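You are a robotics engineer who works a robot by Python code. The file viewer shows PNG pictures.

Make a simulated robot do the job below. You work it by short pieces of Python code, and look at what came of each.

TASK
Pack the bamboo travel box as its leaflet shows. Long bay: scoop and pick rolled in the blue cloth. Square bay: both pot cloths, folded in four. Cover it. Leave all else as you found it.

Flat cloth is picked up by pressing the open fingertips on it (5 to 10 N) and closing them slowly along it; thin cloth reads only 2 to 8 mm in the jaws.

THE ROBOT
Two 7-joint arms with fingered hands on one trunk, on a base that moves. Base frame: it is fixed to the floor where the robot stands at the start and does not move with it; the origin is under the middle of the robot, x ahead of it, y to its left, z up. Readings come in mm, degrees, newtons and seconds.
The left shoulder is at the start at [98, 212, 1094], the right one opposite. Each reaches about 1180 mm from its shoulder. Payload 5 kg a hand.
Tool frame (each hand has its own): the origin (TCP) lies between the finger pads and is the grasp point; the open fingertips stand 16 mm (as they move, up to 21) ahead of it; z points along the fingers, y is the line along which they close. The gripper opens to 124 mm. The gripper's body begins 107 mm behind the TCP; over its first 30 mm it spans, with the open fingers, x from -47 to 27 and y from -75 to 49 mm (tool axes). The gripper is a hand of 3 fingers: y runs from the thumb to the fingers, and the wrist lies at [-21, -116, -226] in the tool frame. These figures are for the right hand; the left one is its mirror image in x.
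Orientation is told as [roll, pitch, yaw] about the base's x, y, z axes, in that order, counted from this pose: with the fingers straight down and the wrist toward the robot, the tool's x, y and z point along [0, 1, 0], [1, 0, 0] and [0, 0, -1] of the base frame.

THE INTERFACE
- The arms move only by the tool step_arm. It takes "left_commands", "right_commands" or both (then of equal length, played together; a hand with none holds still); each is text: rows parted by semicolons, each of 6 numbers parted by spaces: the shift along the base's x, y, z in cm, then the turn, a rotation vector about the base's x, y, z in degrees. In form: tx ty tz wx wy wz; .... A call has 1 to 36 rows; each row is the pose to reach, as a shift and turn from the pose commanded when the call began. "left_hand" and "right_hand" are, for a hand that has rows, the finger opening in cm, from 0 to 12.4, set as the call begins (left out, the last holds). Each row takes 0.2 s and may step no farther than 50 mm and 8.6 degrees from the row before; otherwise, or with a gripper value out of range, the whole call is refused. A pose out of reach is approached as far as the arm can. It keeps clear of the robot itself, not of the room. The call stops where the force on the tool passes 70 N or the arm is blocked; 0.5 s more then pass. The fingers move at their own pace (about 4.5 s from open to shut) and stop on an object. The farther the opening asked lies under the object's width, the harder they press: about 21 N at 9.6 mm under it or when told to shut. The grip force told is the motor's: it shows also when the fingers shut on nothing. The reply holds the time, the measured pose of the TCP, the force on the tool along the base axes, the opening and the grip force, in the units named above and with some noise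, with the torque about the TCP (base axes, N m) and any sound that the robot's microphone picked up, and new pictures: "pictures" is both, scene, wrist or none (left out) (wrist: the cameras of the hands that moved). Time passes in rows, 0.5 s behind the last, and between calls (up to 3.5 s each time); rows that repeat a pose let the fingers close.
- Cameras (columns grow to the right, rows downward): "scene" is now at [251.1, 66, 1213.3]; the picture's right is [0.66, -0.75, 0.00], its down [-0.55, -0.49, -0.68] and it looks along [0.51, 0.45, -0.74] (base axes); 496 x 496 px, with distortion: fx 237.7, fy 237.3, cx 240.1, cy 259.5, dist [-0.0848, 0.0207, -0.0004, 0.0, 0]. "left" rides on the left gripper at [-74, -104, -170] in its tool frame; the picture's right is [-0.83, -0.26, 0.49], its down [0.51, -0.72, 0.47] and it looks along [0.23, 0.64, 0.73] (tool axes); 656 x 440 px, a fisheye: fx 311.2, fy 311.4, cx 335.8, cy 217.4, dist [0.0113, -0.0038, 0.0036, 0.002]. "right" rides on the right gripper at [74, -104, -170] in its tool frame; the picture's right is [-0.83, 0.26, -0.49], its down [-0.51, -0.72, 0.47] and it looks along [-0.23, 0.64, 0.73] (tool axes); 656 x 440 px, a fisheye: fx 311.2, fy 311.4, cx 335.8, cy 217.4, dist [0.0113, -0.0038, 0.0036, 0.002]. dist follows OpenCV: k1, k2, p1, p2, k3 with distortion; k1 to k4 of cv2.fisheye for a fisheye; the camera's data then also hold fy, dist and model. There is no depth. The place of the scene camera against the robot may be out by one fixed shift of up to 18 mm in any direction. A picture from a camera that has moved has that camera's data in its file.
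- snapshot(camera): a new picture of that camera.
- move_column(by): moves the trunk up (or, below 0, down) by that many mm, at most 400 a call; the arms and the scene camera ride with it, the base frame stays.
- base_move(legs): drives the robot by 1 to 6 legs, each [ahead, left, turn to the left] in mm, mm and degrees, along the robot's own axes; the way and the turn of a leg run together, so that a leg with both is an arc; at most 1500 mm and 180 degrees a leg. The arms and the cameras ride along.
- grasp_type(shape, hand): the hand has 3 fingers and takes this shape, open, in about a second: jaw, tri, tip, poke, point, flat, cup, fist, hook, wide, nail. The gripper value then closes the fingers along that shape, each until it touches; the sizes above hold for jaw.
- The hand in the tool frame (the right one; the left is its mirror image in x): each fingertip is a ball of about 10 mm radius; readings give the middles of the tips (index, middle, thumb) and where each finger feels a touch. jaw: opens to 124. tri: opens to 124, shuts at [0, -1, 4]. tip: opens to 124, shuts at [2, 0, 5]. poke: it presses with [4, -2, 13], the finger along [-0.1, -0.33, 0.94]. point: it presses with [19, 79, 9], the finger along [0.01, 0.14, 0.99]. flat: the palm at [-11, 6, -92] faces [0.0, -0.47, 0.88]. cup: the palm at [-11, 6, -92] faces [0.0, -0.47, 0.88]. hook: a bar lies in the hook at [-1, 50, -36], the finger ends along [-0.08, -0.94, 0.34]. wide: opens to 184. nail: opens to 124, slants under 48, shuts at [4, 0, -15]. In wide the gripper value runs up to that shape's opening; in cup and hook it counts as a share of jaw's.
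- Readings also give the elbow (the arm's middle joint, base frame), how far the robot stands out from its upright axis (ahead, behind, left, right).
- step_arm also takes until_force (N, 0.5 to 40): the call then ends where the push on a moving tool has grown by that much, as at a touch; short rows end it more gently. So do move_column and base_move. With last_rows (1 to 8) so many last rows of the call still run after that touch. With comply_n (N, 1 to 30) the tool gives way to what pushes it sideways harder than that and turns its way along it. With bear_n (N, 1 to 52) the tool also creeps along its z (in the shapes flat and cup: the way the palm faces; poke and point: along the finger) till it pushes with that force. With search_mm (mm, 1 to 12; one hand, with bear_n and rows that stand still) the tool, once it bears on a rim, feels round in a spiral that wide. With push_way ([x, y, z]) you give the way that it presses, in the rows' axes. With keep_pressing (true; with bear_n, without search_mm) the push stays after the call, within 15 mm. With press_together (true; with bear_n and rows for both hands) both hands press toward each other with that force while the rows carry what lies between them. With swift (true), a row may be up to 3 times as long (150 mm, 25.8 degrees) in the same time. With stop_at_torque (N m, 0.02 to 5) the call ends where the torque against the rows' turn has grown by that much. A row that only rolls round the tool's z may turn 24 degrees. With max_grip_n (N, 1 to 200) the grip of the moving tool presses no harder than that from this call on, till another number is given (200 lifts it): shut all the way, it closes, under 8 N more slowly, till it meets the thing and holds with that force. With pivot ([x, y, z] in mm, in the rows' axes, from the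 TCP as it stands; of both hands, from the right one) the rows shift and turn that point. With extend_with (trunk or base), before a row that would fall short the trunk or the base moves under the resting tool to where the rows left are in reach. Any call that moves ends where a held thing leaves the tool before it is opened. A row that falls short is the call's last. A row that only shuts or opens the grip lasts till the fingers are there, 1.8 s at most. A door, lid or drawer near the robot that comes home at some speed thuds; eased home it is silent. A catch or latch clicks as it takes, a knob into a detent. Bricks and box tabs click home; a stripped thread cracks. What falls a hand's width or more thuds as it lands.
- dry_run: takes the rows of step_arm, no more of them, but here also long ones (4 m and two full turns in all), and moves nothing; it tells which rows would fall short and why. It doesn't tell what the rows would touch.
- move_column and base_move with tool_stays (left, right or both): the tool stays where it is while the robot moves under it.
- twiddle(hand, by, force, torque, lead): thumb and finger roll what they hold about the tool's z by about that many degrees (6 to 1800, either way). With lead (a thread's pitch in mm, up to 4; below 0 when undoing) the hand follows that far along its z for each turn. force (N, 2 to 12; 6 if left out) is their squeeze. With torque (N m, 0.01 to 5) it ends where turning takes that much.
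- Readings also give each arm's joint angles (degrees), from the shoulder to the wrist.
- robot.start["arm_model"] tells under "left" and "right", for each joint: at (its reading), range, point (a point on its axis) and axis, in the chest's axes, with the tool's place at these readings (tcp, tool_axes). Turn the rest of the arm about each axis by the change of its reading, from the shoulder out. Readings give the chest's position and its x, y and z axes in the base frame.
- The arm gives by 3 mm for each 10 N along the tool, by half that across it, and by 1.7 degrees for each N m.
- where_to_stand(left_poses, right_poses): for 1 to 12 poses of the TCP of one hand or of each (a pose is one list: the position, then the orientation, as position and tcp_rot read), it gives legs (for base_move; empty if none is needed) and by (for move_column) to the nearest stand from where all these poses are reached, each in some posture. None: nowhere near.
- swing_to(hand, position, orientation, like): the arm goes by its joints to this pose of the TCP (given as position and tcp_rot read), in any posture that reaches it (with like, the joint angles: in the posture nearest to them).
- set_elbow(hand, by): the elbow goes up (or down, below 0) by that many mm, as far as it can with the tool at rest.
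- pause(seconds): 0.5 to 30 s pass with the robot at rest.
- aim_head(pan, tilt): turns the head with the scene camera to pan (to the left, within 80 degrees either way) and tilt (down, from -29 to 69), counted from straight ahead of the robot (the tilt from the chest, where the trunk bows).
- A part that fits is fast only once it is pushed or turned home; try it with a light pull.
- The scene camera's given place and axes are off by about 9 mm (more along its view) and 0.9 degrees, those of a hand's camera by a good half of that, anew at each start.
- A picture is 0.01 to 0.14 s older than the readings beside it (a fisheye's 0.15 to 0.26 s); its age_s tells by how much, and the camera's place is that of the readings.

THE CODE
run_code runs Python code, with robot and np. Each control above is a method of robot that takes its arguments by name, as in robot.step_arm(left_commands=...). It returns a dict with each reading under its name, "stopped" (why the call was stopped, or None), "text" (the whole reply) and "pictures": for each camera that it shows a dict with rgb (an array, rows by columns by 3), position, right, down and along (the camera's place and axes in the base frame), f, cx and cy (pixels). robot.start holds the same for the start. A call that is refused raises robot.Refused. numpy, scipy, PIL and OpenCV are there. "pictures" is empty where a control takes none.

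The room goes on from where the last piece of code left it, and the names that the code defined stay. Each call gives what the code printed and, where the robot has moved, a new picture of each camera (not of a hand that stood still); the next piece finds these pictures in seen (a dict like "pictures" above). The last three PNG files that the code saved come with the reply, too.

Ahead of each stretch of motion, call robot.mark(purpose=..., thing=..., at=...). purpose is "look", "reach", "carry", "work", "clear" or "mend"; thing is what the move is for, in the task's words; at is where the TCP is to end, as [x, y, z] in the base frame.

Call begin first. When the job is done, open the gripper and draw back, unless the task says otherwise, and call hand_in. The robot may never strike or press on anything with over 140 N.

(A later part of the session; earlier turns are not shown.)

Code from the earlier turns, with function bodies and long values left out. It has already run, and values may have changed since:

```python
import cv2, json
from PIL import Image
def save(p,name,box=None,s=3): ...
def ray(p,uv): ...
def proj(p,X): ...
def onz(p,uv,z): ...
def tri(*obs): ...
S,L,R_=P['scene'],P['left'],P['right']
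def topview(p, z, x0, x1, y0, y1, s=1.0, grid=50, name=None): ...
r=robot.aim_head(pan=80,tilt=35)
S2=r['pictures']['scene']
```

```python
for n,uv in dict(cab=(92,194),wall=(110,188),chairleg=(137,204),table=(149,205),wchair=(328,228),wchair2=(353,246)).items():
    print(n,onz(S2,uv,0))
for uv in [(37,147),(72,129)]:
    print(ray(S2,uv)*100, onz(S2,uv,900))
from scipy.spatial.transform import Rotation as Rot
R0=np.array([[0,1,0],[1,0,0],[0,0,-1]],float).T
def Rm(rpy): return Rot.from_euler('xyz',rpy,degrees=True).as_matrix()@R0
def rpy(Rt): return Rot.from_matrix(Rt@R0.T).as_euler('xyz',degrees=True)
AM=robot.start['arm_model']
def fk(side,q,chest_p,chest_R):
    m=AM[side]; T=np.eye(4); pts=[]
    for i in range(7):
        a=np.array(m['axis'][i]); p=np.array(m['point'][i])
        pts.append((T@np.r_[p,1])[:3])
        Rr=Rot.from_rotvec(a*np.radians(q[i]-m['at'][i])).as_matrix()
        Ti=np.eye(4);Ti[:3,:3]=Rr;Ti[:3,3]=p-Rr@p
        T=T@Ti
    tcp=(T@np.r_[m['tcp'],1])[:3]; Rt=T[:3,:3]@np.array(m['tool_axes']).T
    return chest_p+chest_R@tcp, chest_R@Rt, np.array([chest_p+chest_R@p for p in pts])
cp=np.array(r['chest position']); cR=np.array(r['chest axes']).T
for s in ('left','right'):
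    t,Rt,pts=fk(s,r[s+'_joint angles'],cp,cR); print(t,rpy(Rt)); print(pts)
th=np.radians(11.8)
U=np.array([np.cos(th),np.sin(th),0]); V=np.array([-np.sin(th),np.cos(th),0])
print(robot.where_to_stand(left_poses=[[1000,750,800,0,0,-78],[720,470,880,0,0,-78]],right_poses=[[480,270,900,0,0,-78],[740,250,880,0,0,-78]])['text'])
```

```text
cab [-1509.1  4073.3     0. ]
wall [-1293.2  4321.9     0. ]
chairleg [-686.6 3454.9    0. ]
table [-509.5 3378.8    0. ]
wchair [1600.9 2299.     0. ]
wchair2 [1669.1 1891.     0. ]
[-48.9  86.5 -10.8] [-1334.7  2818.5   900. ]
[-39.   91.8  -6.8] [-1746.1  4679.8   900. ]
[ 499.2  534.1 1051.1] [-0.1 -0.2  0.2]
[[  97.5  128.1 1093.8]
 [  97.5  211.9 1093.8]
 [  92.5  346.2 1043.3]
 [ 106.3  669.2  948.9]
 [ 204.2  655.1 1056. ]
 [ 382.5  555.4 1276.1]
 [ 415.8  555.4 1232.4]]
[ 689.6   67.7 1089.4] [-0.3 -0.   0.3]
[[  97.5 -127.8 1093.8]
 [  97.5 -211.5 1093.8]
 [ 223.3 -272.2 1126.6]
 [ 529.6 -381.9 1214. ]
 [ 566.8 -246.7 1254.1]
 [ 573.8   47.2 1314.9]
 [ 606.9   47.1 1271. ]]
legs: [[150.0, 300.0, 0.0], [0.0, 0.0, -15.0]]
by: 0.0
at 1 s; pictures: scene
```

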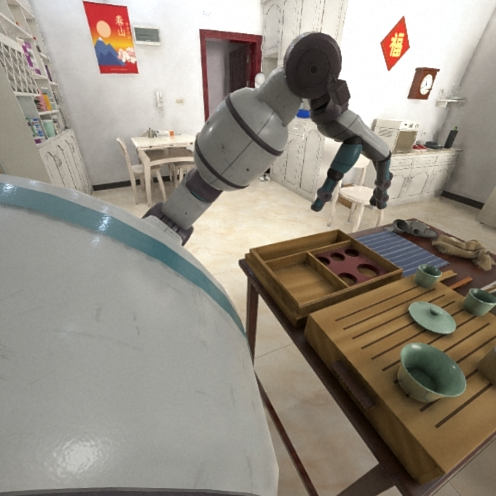

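```python
robot.mark(purpose="reach",thing="bamboo travel box",at=[836,572,1240])
r=robot.move_column(by=150)
print(r['text'])
r=robot.base_move(legs=[[-80,850,0],[334,806,-78.2]])
print(r['text'])
r=robot.aim_head(pan=5,tilt=42)
print(r['text'])
```

```text
time_s: 4.0
left_position: [499.2, 533.5, 1200.4]
left_tcp_rot: [-0.1, -0.1, 0.1]
left_wrist_force: [0.1, -0.2, 0.1]
left_ft_torque: [0.02, 0.02, 0.01]
left_gripper_width: 123.6
left_gripper_force: 0.1
left_shape: jaw
left_fingertips: [[-9.2, 70.8, 3.8], [15.7, 70.5, 3.9], [-0.8, -71.8, 2.1]]
left_joint angles: [30.1, 69.9, 41.0, 123.6, 78.8, -103.2, 20.1]
left_elbow: [106.1, 668.9, 1098.8]
right_position: [690.9, 67.5, 1238.6]
right_tcp_rot: [-0.4, 0.3, 0.2]
right_wrist_force: [0.3, 0.4, 0.5]
right_ft_torque: [-0.06, 0.07, 0.0]
right_gripper_width: 123.8
right_gripper_force: 0.1
right_shape: jaw
right_fingertips: [[8.7, 71.0, 3.5], [-15.2, 72.4, 5.7], [0.4, -71.9, 1.8]]
right_joint angles: [113.4, 17.4, -56.7, 106.4, 54.8, -115.0, 69.0]
right_elbow: [538.0, -325.9, 1229.2]
trunk travel left (down, up): [-433.0, 131.0]
robot x, y, heading: [2.9, 1.6, 0.1]
stands out: [790.0, 260.0, 750.0, 410.0]
chest position: [54.6, -0.1, 1248.5]
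chest axes: [[0.8895, -0.0001, -0.4569], [0.0001, 1.0, -0.0001], [0.4569, 0.0, 0.8895]]
head pan, tilt: [80.0, 34.9]
time_s: 19.3
left_position: [1248.6, 859.0, 1201.0]
left_tcp_rot: [-0.1, -0.2, -78.0]
left_wrist_force: [-0.1, -0.2, 0.2]
left_ft_torque: [0.05, -0.02, 0.01]
left_gripper_width: 123.6
left_gripper_force: 0.0
left_shape: jaw
left_fingertips: [[-9.2, 70.8, 3.8], [15.7, 70.5, 3.9], [-0.8, -71.8, 2.1]]
left_joint angles: [30.1, 69.9, 41.0, 123.6, 78.8, -103.2, 20.1]
left_elbow: [1301.3, 1270.9, 1099.0]
right_position: [831.4, 576.6, 1239.0]
right_tcp_rot: [-0.2, 0.1, -78.0]
right_wrist_force: [0.1, 0.1, 0.1]
right_ft_torque: [0.0, 0.01, 0.0]
right_gripper_width: 123.8
right_gripper_force: 0.1
right_shape: jaw
right_fingertips: [[8.7, 71.0, 3.5], [-15.2, 72.4, 5.7], [0.4, -71.9, 1.8]]
right_joint angles: [113.4, 17.4, -56.7, 106.6, 54.7, -114.9, 69.1]
right_elbow: [414.2, 645.0, 1228.1]
trunk travel left (down, up): [-434.0, 130.0]
robot x, y, heading: [625.0, 1237.5, -78.3]
stands out: [790.0, 260.0, 750.0, 410.0]
chest position: [635.2, 1184.9, 1248.6]
chest axes: [[0.1819, -0.8708, -0.4568], [0.9788, 0.2046, -0.0002], [0.0937, -0.4471, 0.8896]]
head pan, tilt: [80.0, 34.9]
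cut short: leg 2
time_s: 21.2
left_position: [1248.2, 859.0, 1201.2]
left_tcp_rot: [-0.1, -0.2, -78.0]
left_wrist_force: [-0.2, -0.2, 0.2]
left_ft_torque: [0.05, -0.03, 0.01]
left_gripper_width: 123.6
left_gripper_force: 0.1
left_shape: jaw
left_fingertips: [[-9.2, 70.8, 3.8], [15.7, 70.5, 3.9], [-0.8, -71.8, 2.1]]
left_joint angles: [30.1, 69.9, 41.0, 123.6, 78.8, -103.2, 20.1]
left_elbow: [1301.3, 1270.9, 1099.0]
right_position: [831.0, 576.6, 1239.1]
right_tcp_rot: [-0.2, 0.1, -78.0]
right_wrist_force: [-0.1, -0.1, 0.0]
right_ft_torque: [0.01, -0.02, 0.01]
right_gripper_width: 123.8
right_gripper_force: 0.1
right_shape: jaw
right_fingertips: [[8.7, 71.0, 3.5], [-15.2, 72.4, 5.7], [0.4, -71.9, 1.8]]
right_joint angles: [113.4, 17.4, -56.7, 106.6, 54.7, -114.9, 69.1]
right_elbow: [414.0, 644.9, 1229.0]
trunk travel left (down, up): [-434.0, 130.0]
robot x, y, heading: [625.0, 1237.5, -78.3]
stands out: [790.0, 260.0, 750.0, 410.0]
chest position: [634.9, 1184.9, 1248.6]
chest axes: [[0.182, -0.8708, -0.4567], [0.9789, 0.2045, 0.0], [0.0934, -0.4471, 0.8896]]
head pan, tilt: [5.0, 41.9]
at 21 s; pictures: scene, right, left
```

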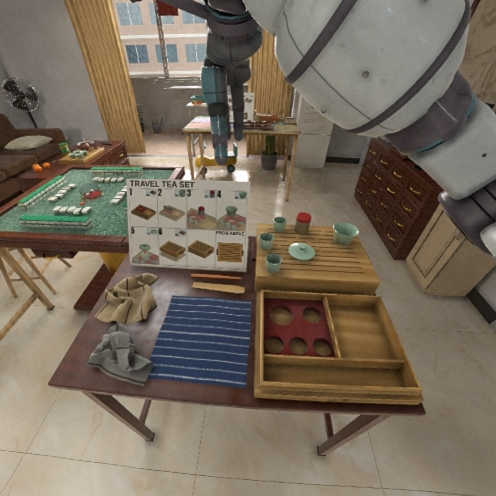

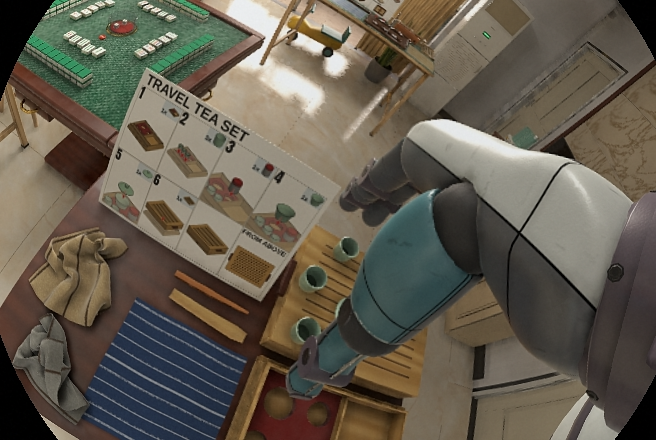

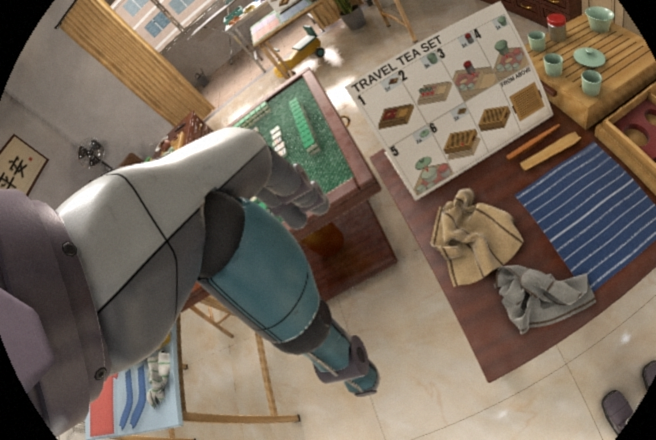

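```python
def snap(cam,n=1):
    ims=[]
    for i in range(n):
        p=robot.snapshot(camera=cam)['pictures'][cam]; ims.append(p['rgb'].astype(np.float32))
    p=dict(p); p['rgb']=np.clip(np.mean(ims,0),0,255).astype(np.uint8)
    return p
S3=snap('scene',4); R3=snap('right',4); L3=snap('left',4)
c=[tri((S3,(127.5,179)),(R3,(148,68)),(L3,(345,89))),tri((S3,(250,181.5)),(R3,(338,190)),(L3,(499,2))),tri((S3,(247,271)),(R3,(260,301)),(L3,(555,131))),tri((S3,(130,264.5)),(R3,(99,200)),(L3,(415,199)))]
for a in c: print(a)
def rect(p,c,W=1400,H=1050):
    s,t=np.meshgrid(np.linspace(0,1,W),np.linspace(0,1,H))
    X=(c[0]*((1-s)*(1-t))[...,None]+c[1]*(s*(1-t))[...,None]+c[2]*(s*t)[...,None]+c[3]*((1-s)*t)[...,None])
    uv=proj(p,X).astype(np.float32)
    return cv2.remap(p['rgb'],uv[...,0],uv[...,1],cv2.INTER_CUBIC)
cc=[a[0] for a in c]
Image.fromarray(rect(R3,cc)).save('a.png');Image.fromarray(rect(L3,cc)).save('b.png')
save(S3,'c.png',(40,170,440,430),3.5)
```

```text
(array([1260.3,  385.5, 1054.4]), array([8. , 6.9, 4.3]))
(array([ 861.8,  308. , 1057.2]), array([8.3, 7.9, 6. ]))
(array([830.7, 440.7, 774.2]), array([21.2,  5.9, 24.8]))
(array([1228.6,  533. ,  808.8]), array([5.5, 6.5, 2.1]))
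at 21 s; pictures: a.png, b.png, c.png
```

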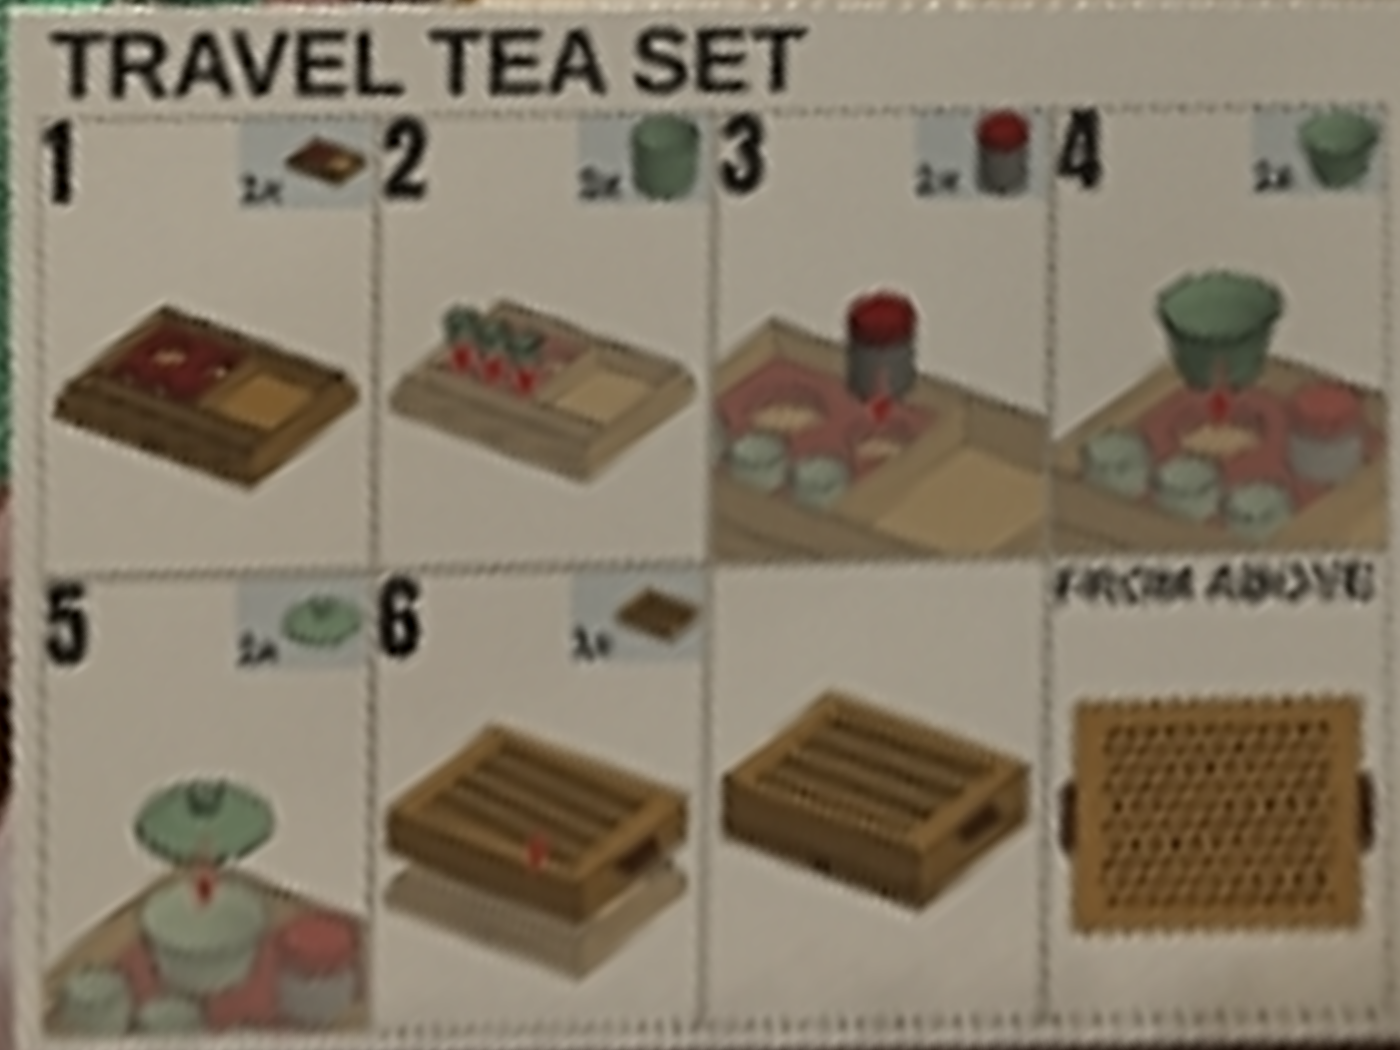

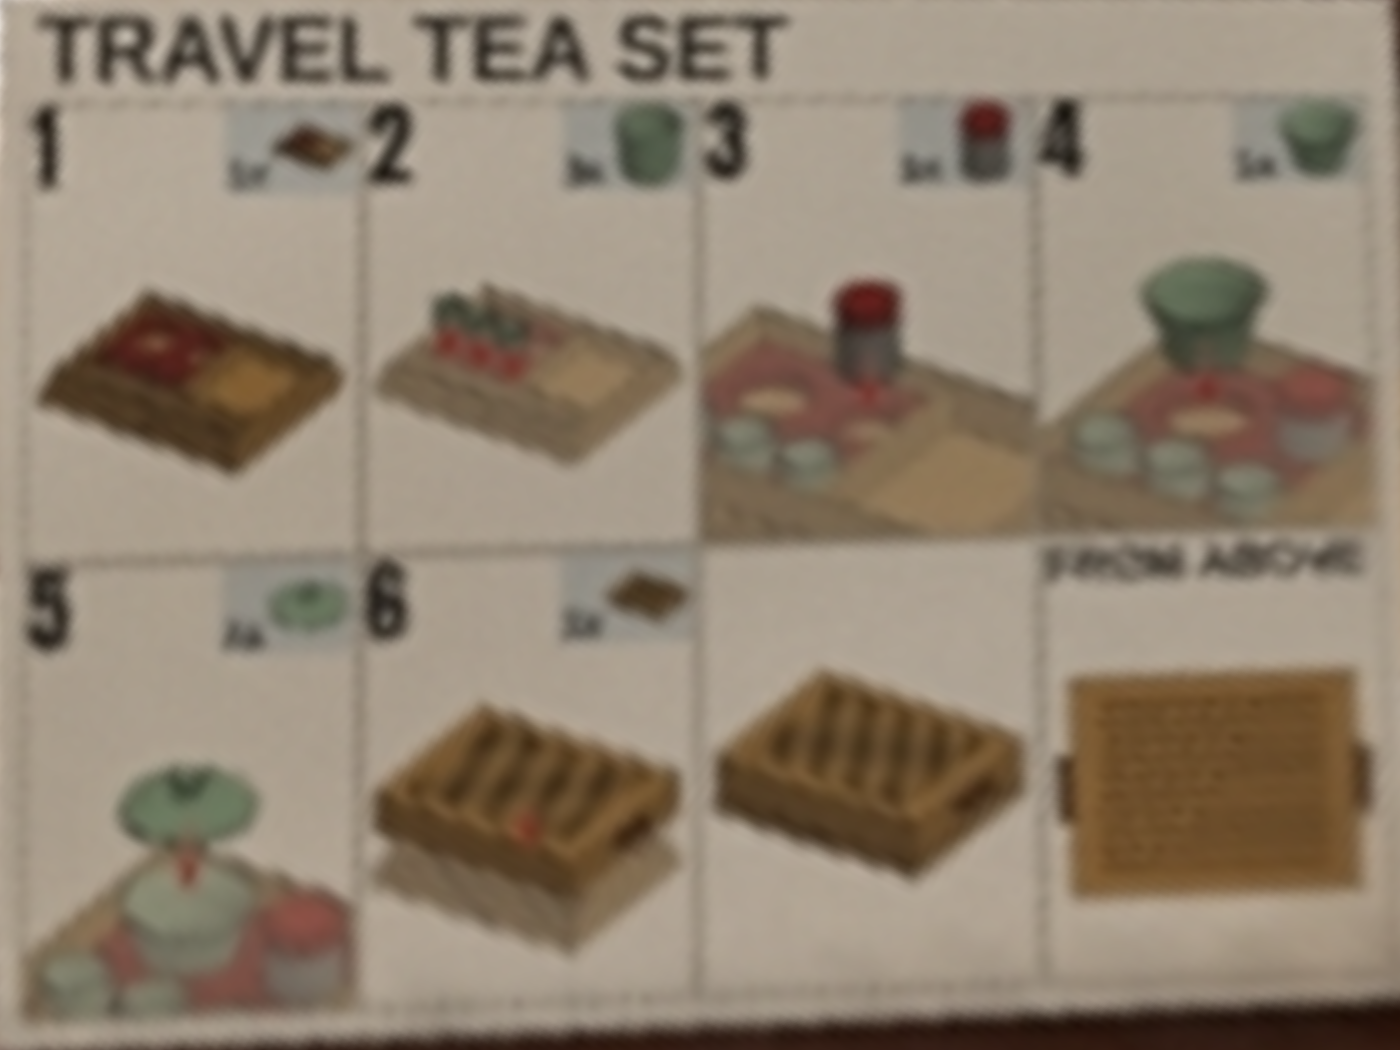

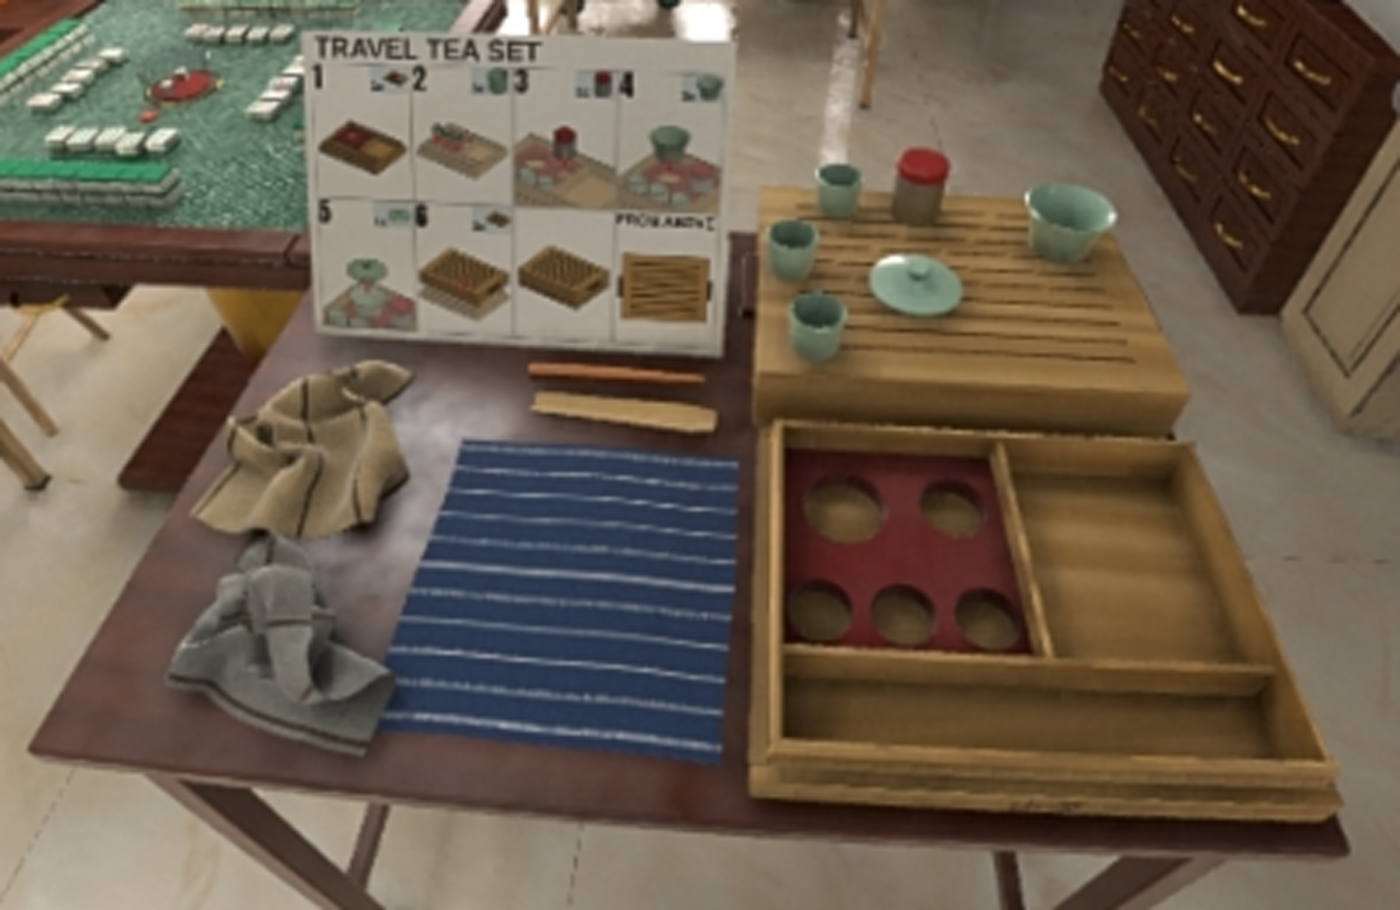

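```python
HD=-78.2
RW=Rot.from_euler('z',HD,degrees=True).as_matrix(); OW=np.array([625,1237.5,0.])
def toW(p): return (np.array(p,float)-OW)@RW
def toB(p): return np.array(p,float)@RW.T+OW
def picW(p):
    q=dict(p); q['position']=toW(p['position'])
    for k in ('right','down','along'): q[k]=np.array(p[k])@RW
    return q
S0w,L0w,R0w,S2w,S3w,L3w,R3w=[picW(p) for p in (S,L,R_,S2,S3,L3,R3)]
print(S3w['position'],R3w['position'],L3w['position'])
topview(S3w,790,330,1080,-500,520,1.3,name='a.png')
topview(R3w,790,330,1080,-500,520,1.3,name='b.png')
topview(L3w,790,330,1080,-500,520,1.3,name='c.png');
```

```text
[ 241.     8.3 1379.4] [ 585.3  140.1 1408.9] [ 393.6  458.7 1372.5]
at 21 s; pictures: a.png, b.png, c.png
```

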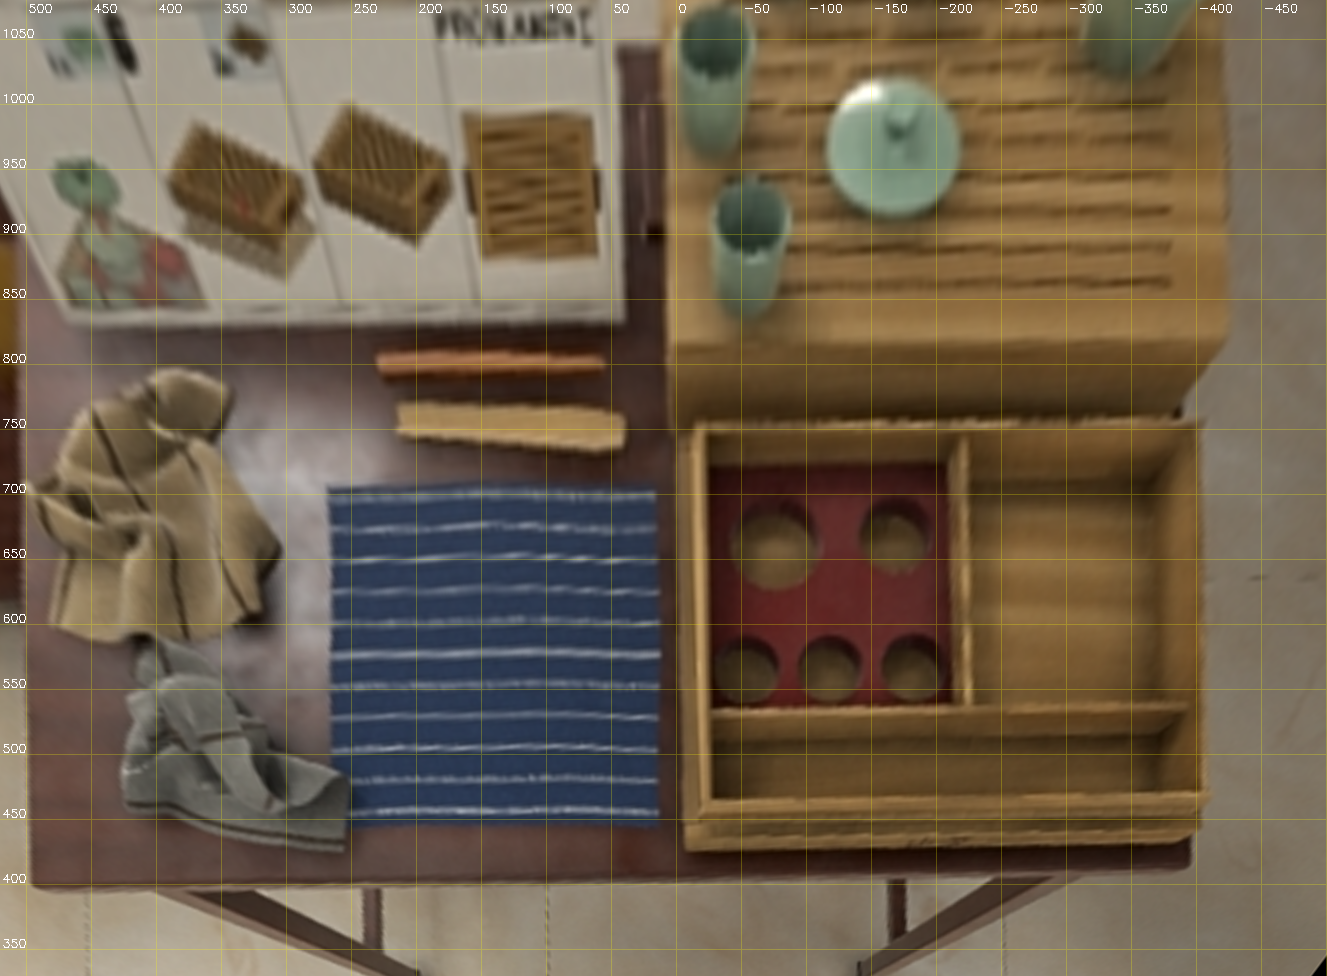

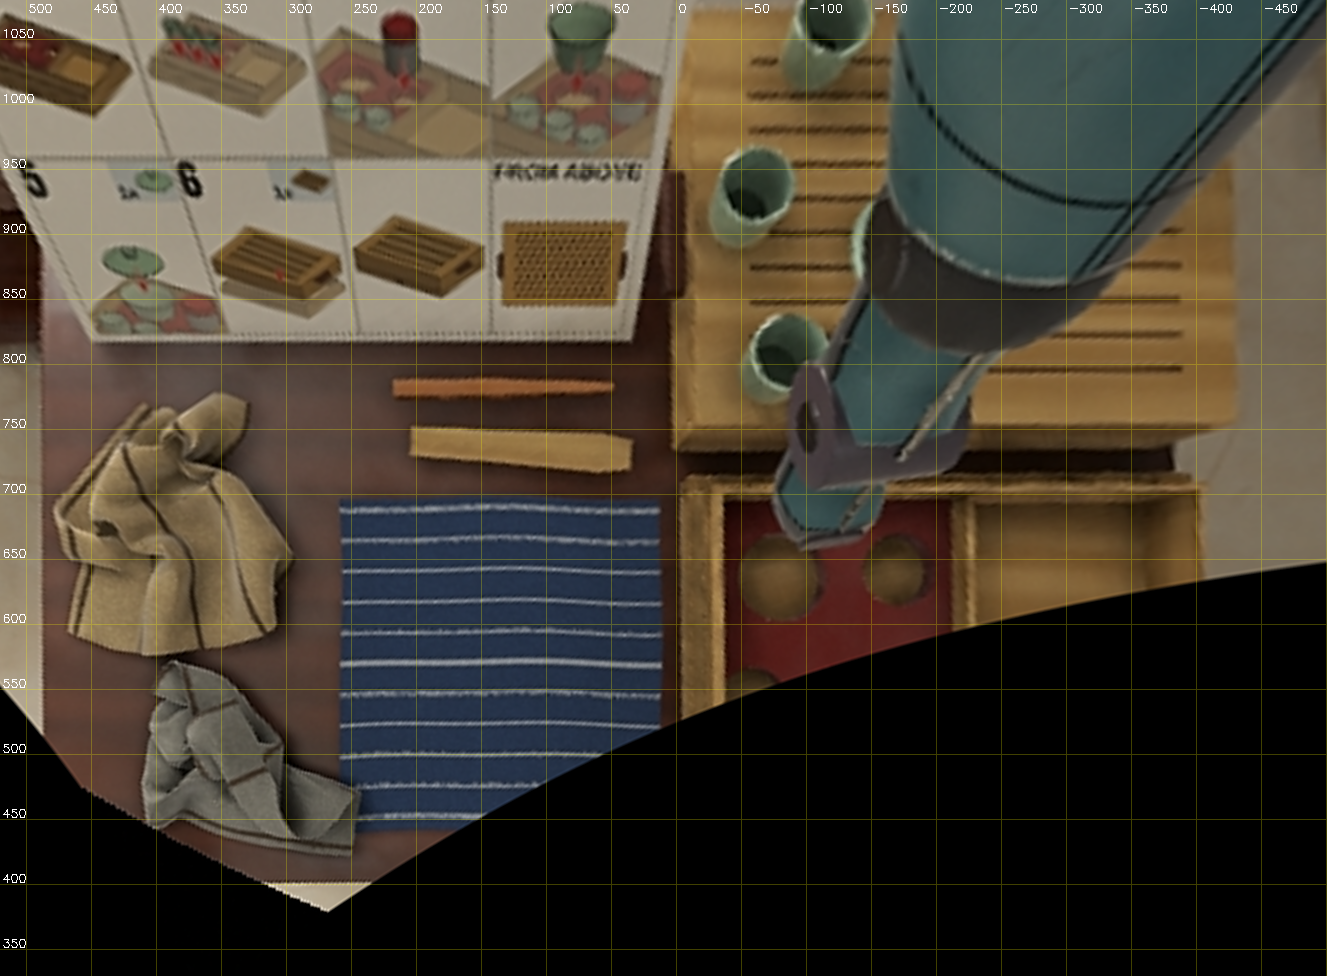

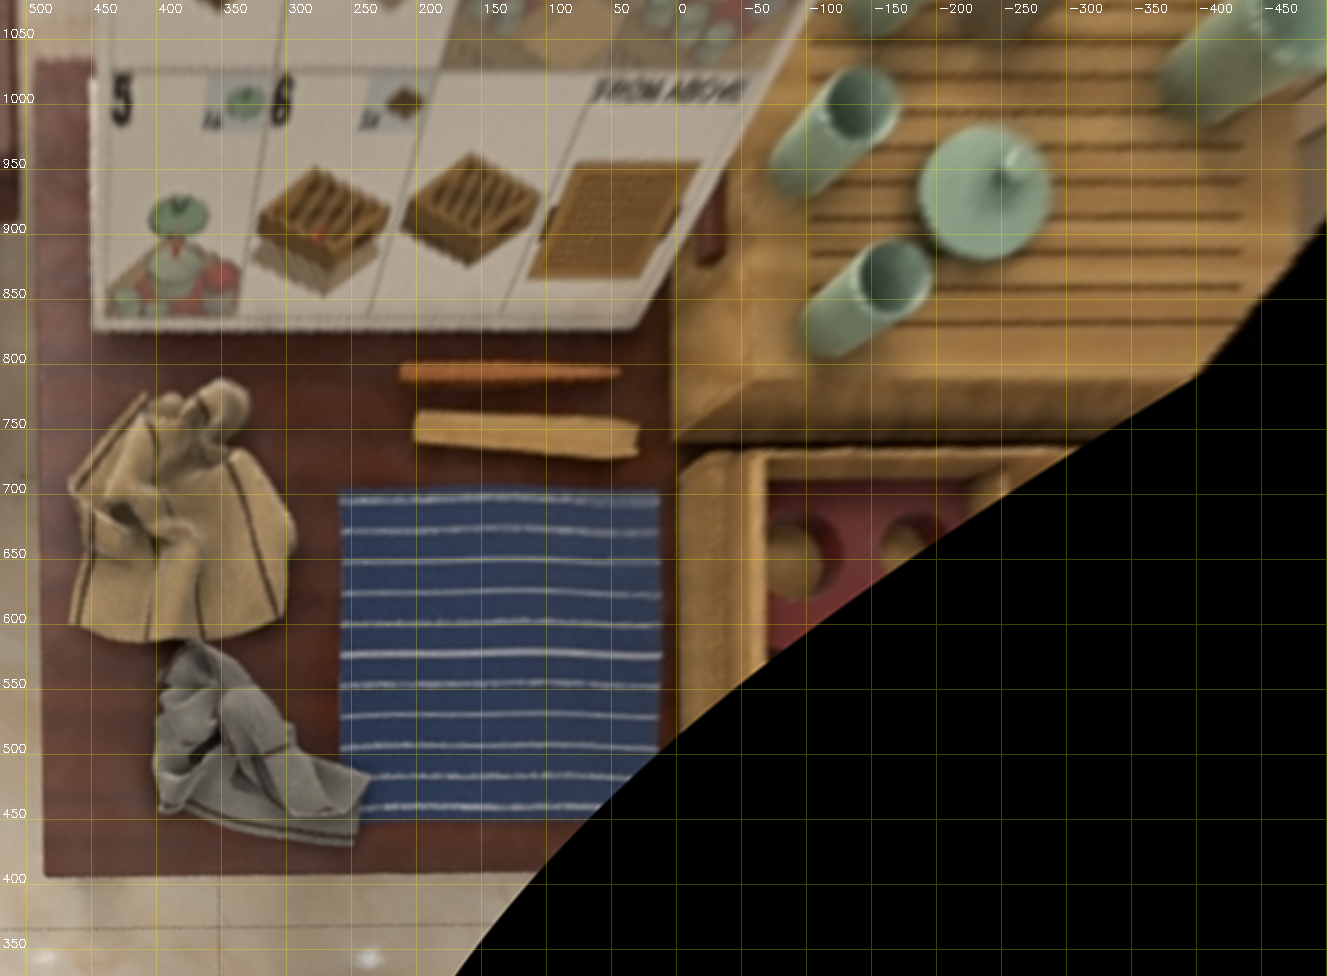

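```python
def zoom(p,box,s,name=None,marks=None,lines=None,tick=10,gain=1.0):
    im=p['rgb'] if isinstance(p,dict) else p
    x0,y0,x1,y1=box
    M=np.array([[s,0,-x0*s],[0,s,-y0*s]],float)  # pixel centre x0 -> 0
    im=cv2.warpAffine(im,M,(int((x1-x0)*s),int((y1-y0)*s)),flags=cv2.INTER_CUBIC)
    if gain!=1: im=(255*(im/255.)**(1/gain)).astype(np.uint8)
    im=im.copy()
    if tick:
        for x in range(int(np.ceil(x0/tick)*tick),x1,tick):
            for y in range(int(np.ceil(y0/tick)*tick),y1,tick):
                cv2.circle(im,(int((x-x0)*s),int((y-y0)*s)),1,(0,255,255),-1)
            if x%(2*tick)==0: cv2.putText(im,str(x),(int((x-x0)*s)-10,12),0,0.4,(0,255,255),1)
        for y in range(int(np.ceil(y0/tick)*tick),y1,tick):
            if y%(2*tick)==0: cv2.putText(im,str(y),(0,int((y-y0)*s)+4),0,0.4,(0,255,255),1)
    if marks is not None:
        for uv in proj(p,np.array(marks,float)).reshape(-1,2):
            c=((uv-[x0,y0])*s).astype(int); cv2.drawMarker(im,(int(c[0]),int(c[1])),(255,0,255),0,10,1)
    if lines is not None:
        for ln in lines:
            uv=((proj(p,np.array(ln,float))-[x0,y0])*s*16).astype(np.int32)
            cv2.polylines(im,[uv],False,(255,0,255),1,cv2.LINE_AA,4)
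    if name: Image.fromarray(im).save(name)
    return im
zoom(S3w,(240,200,440,420),6,'a.png',gain=1.3)
zoom(S0w,(60,140,350,350),5,'b.png',gain=1.3)
zoom(L0w,(290,60,656,440),3.5,'c.png',gain=1.3);
```

```text
at 21 s; pictures: a.png, b.png, c.png
```

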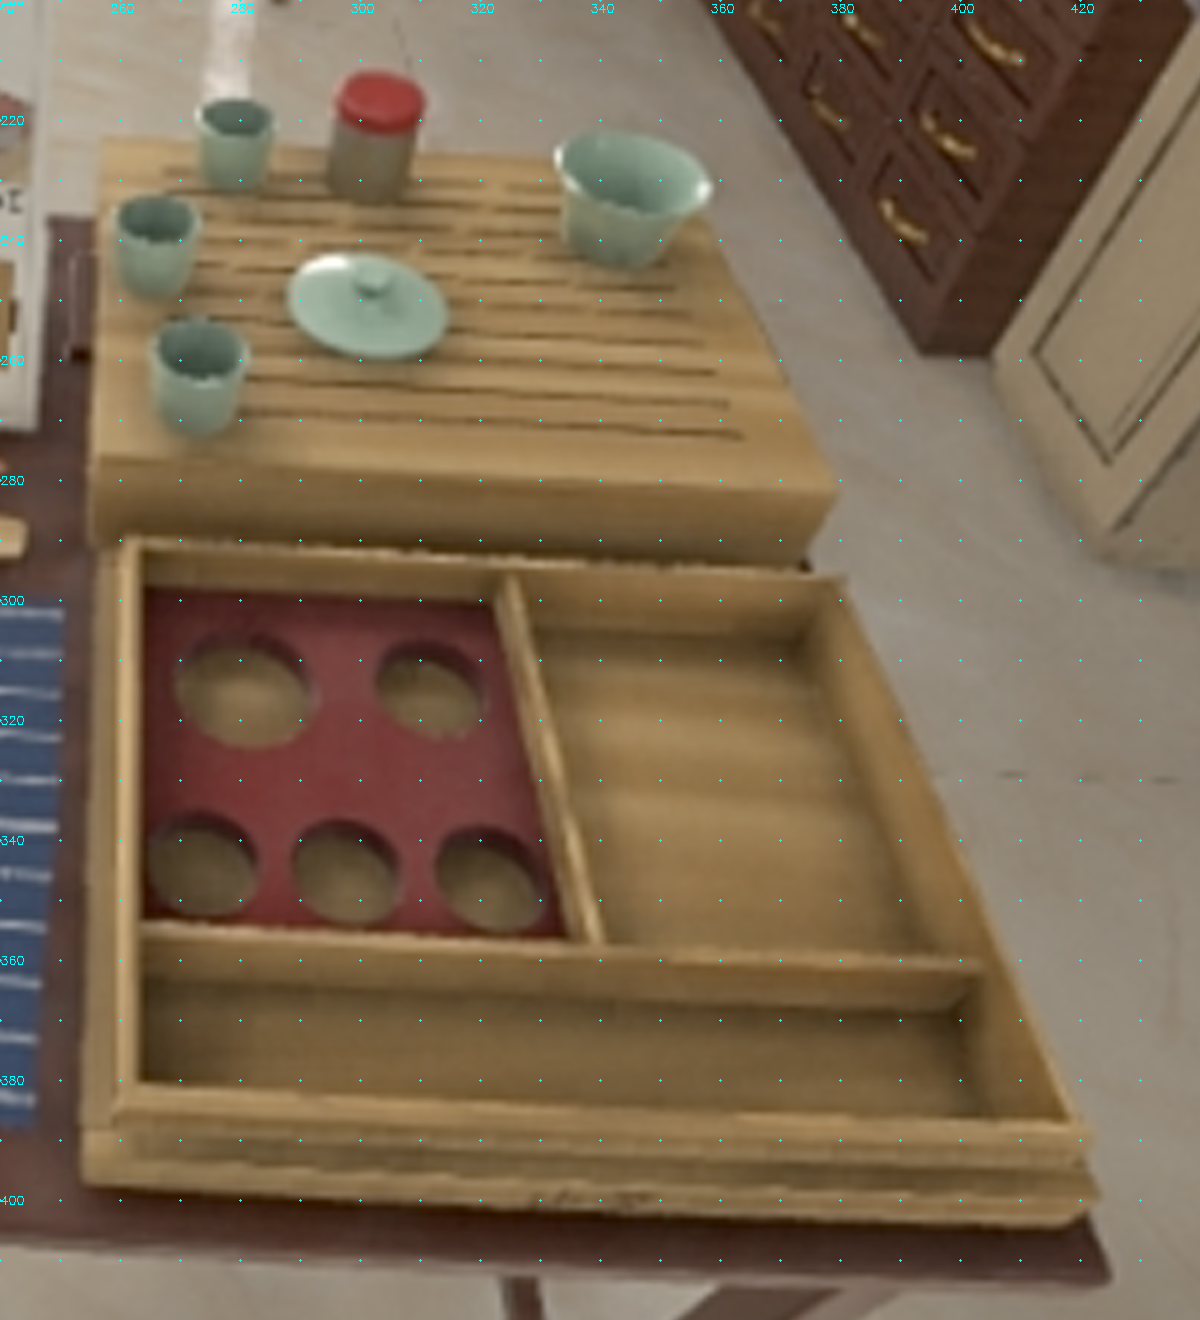

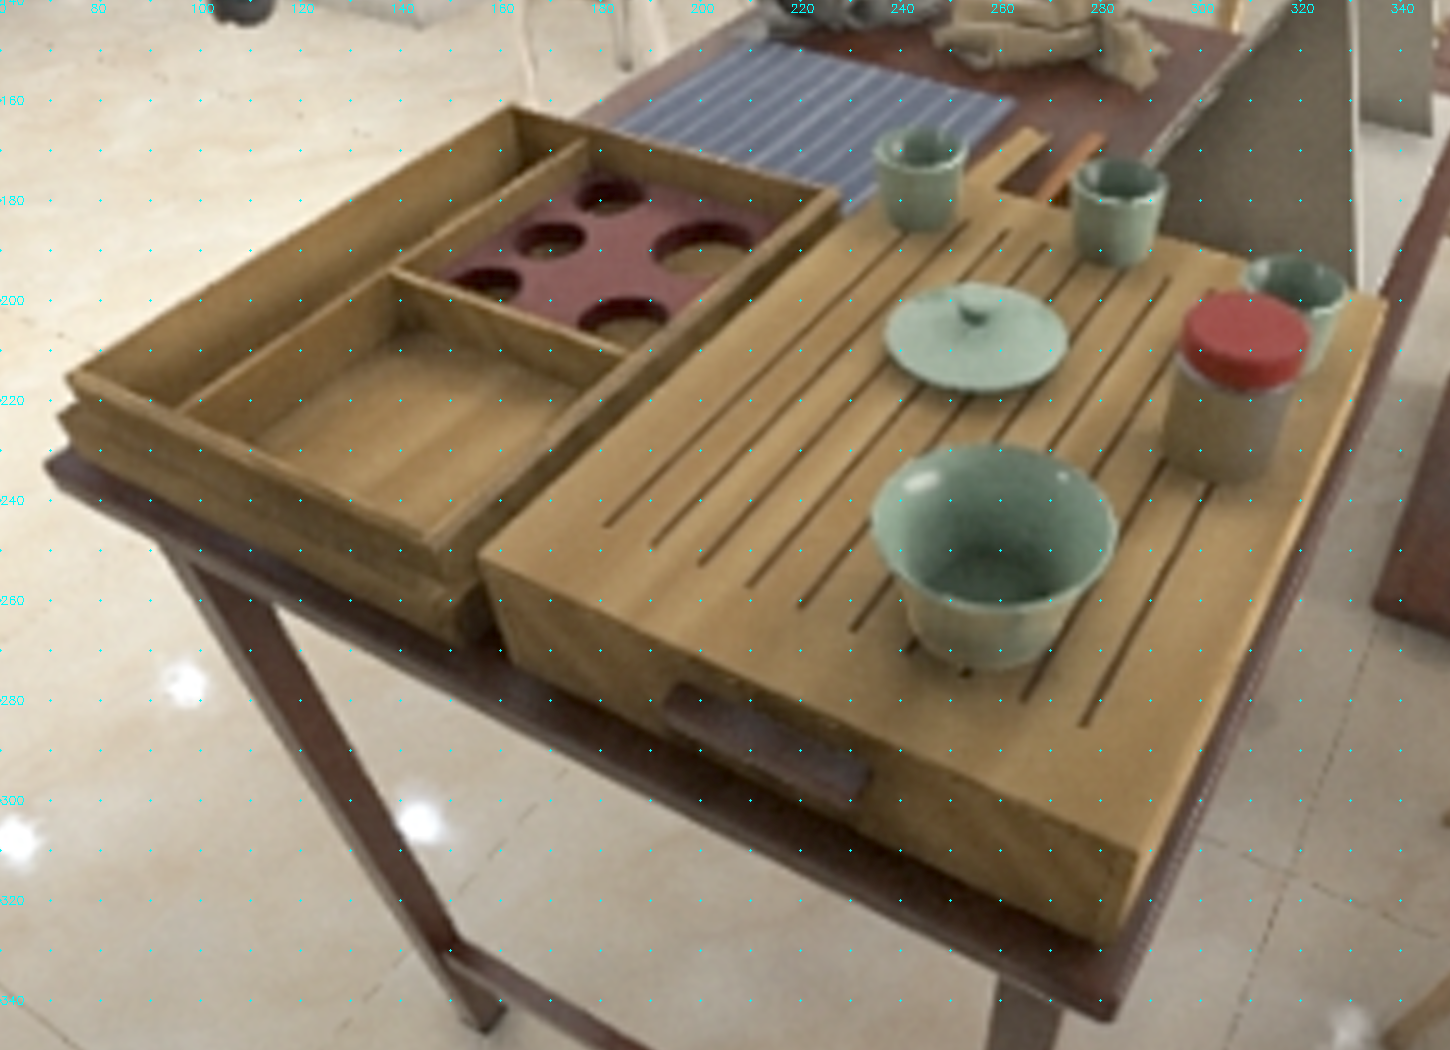

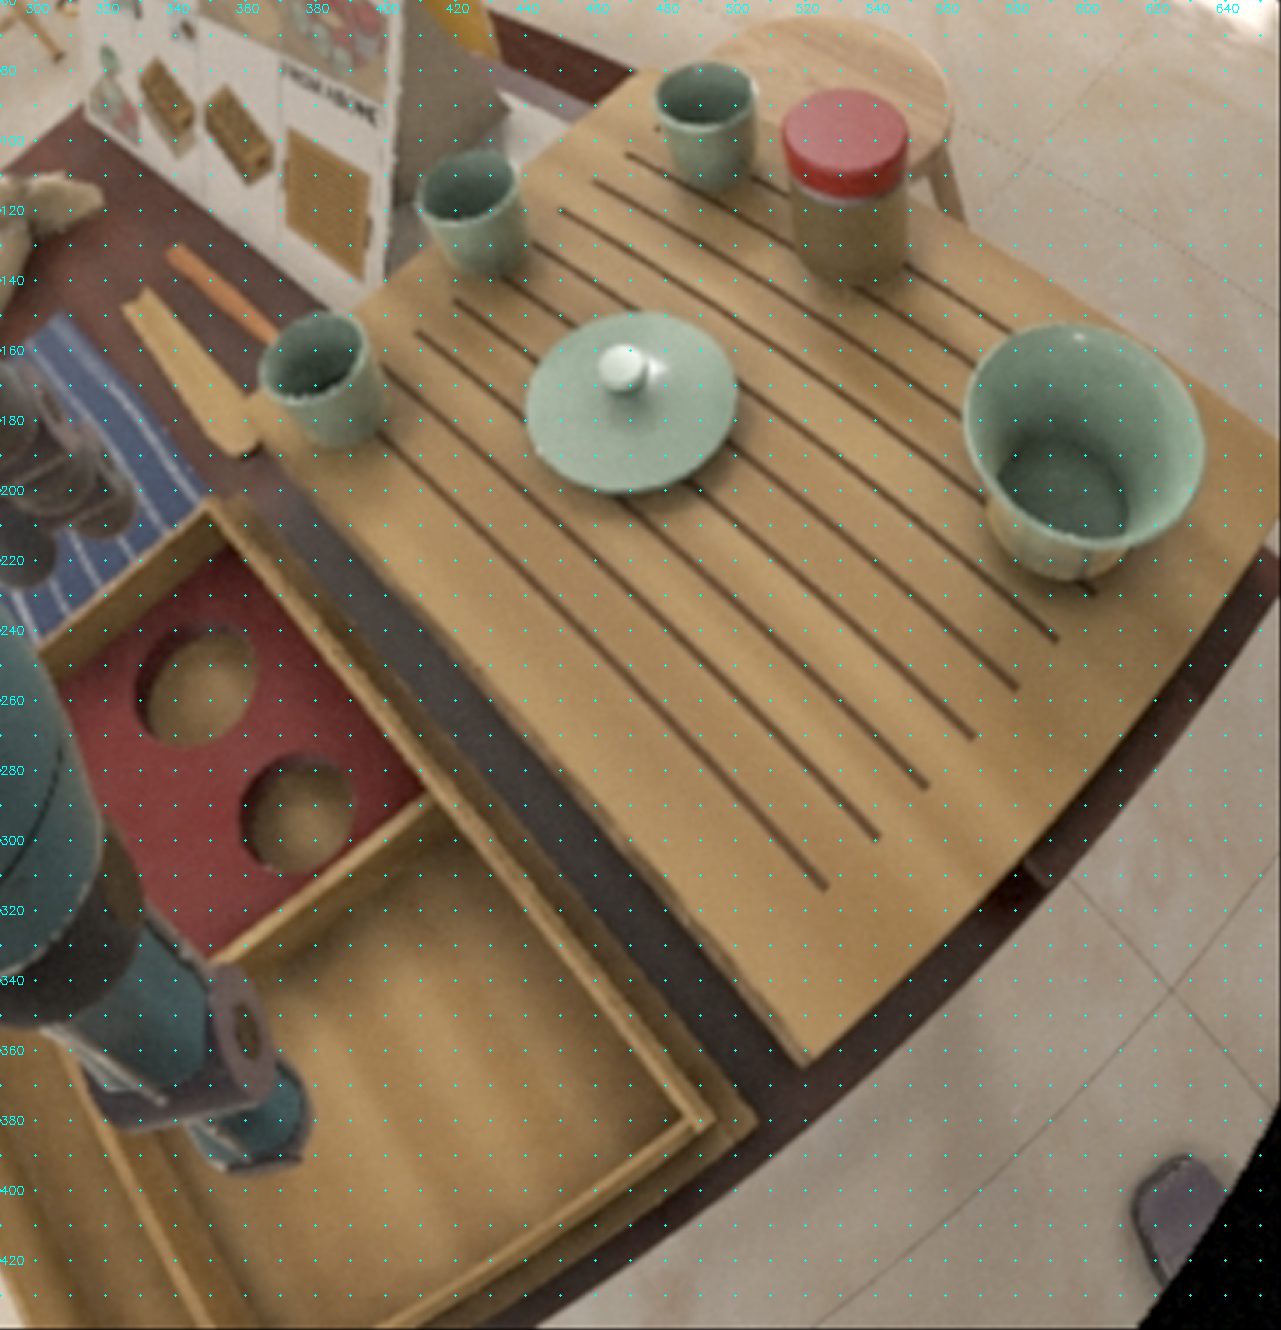

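```python
zoom(R3w,(70,220,430,440),4,'a.png',gain=1.3)
zoom(L3w,(460,0,656,400),3.5,'b.png',gain=1.3)
zoom(R0w,(0,0,210,440),3,'c.png',gain=1.3);
```

```text
at 21 s; pictures: a.png, b.png, c.png
```

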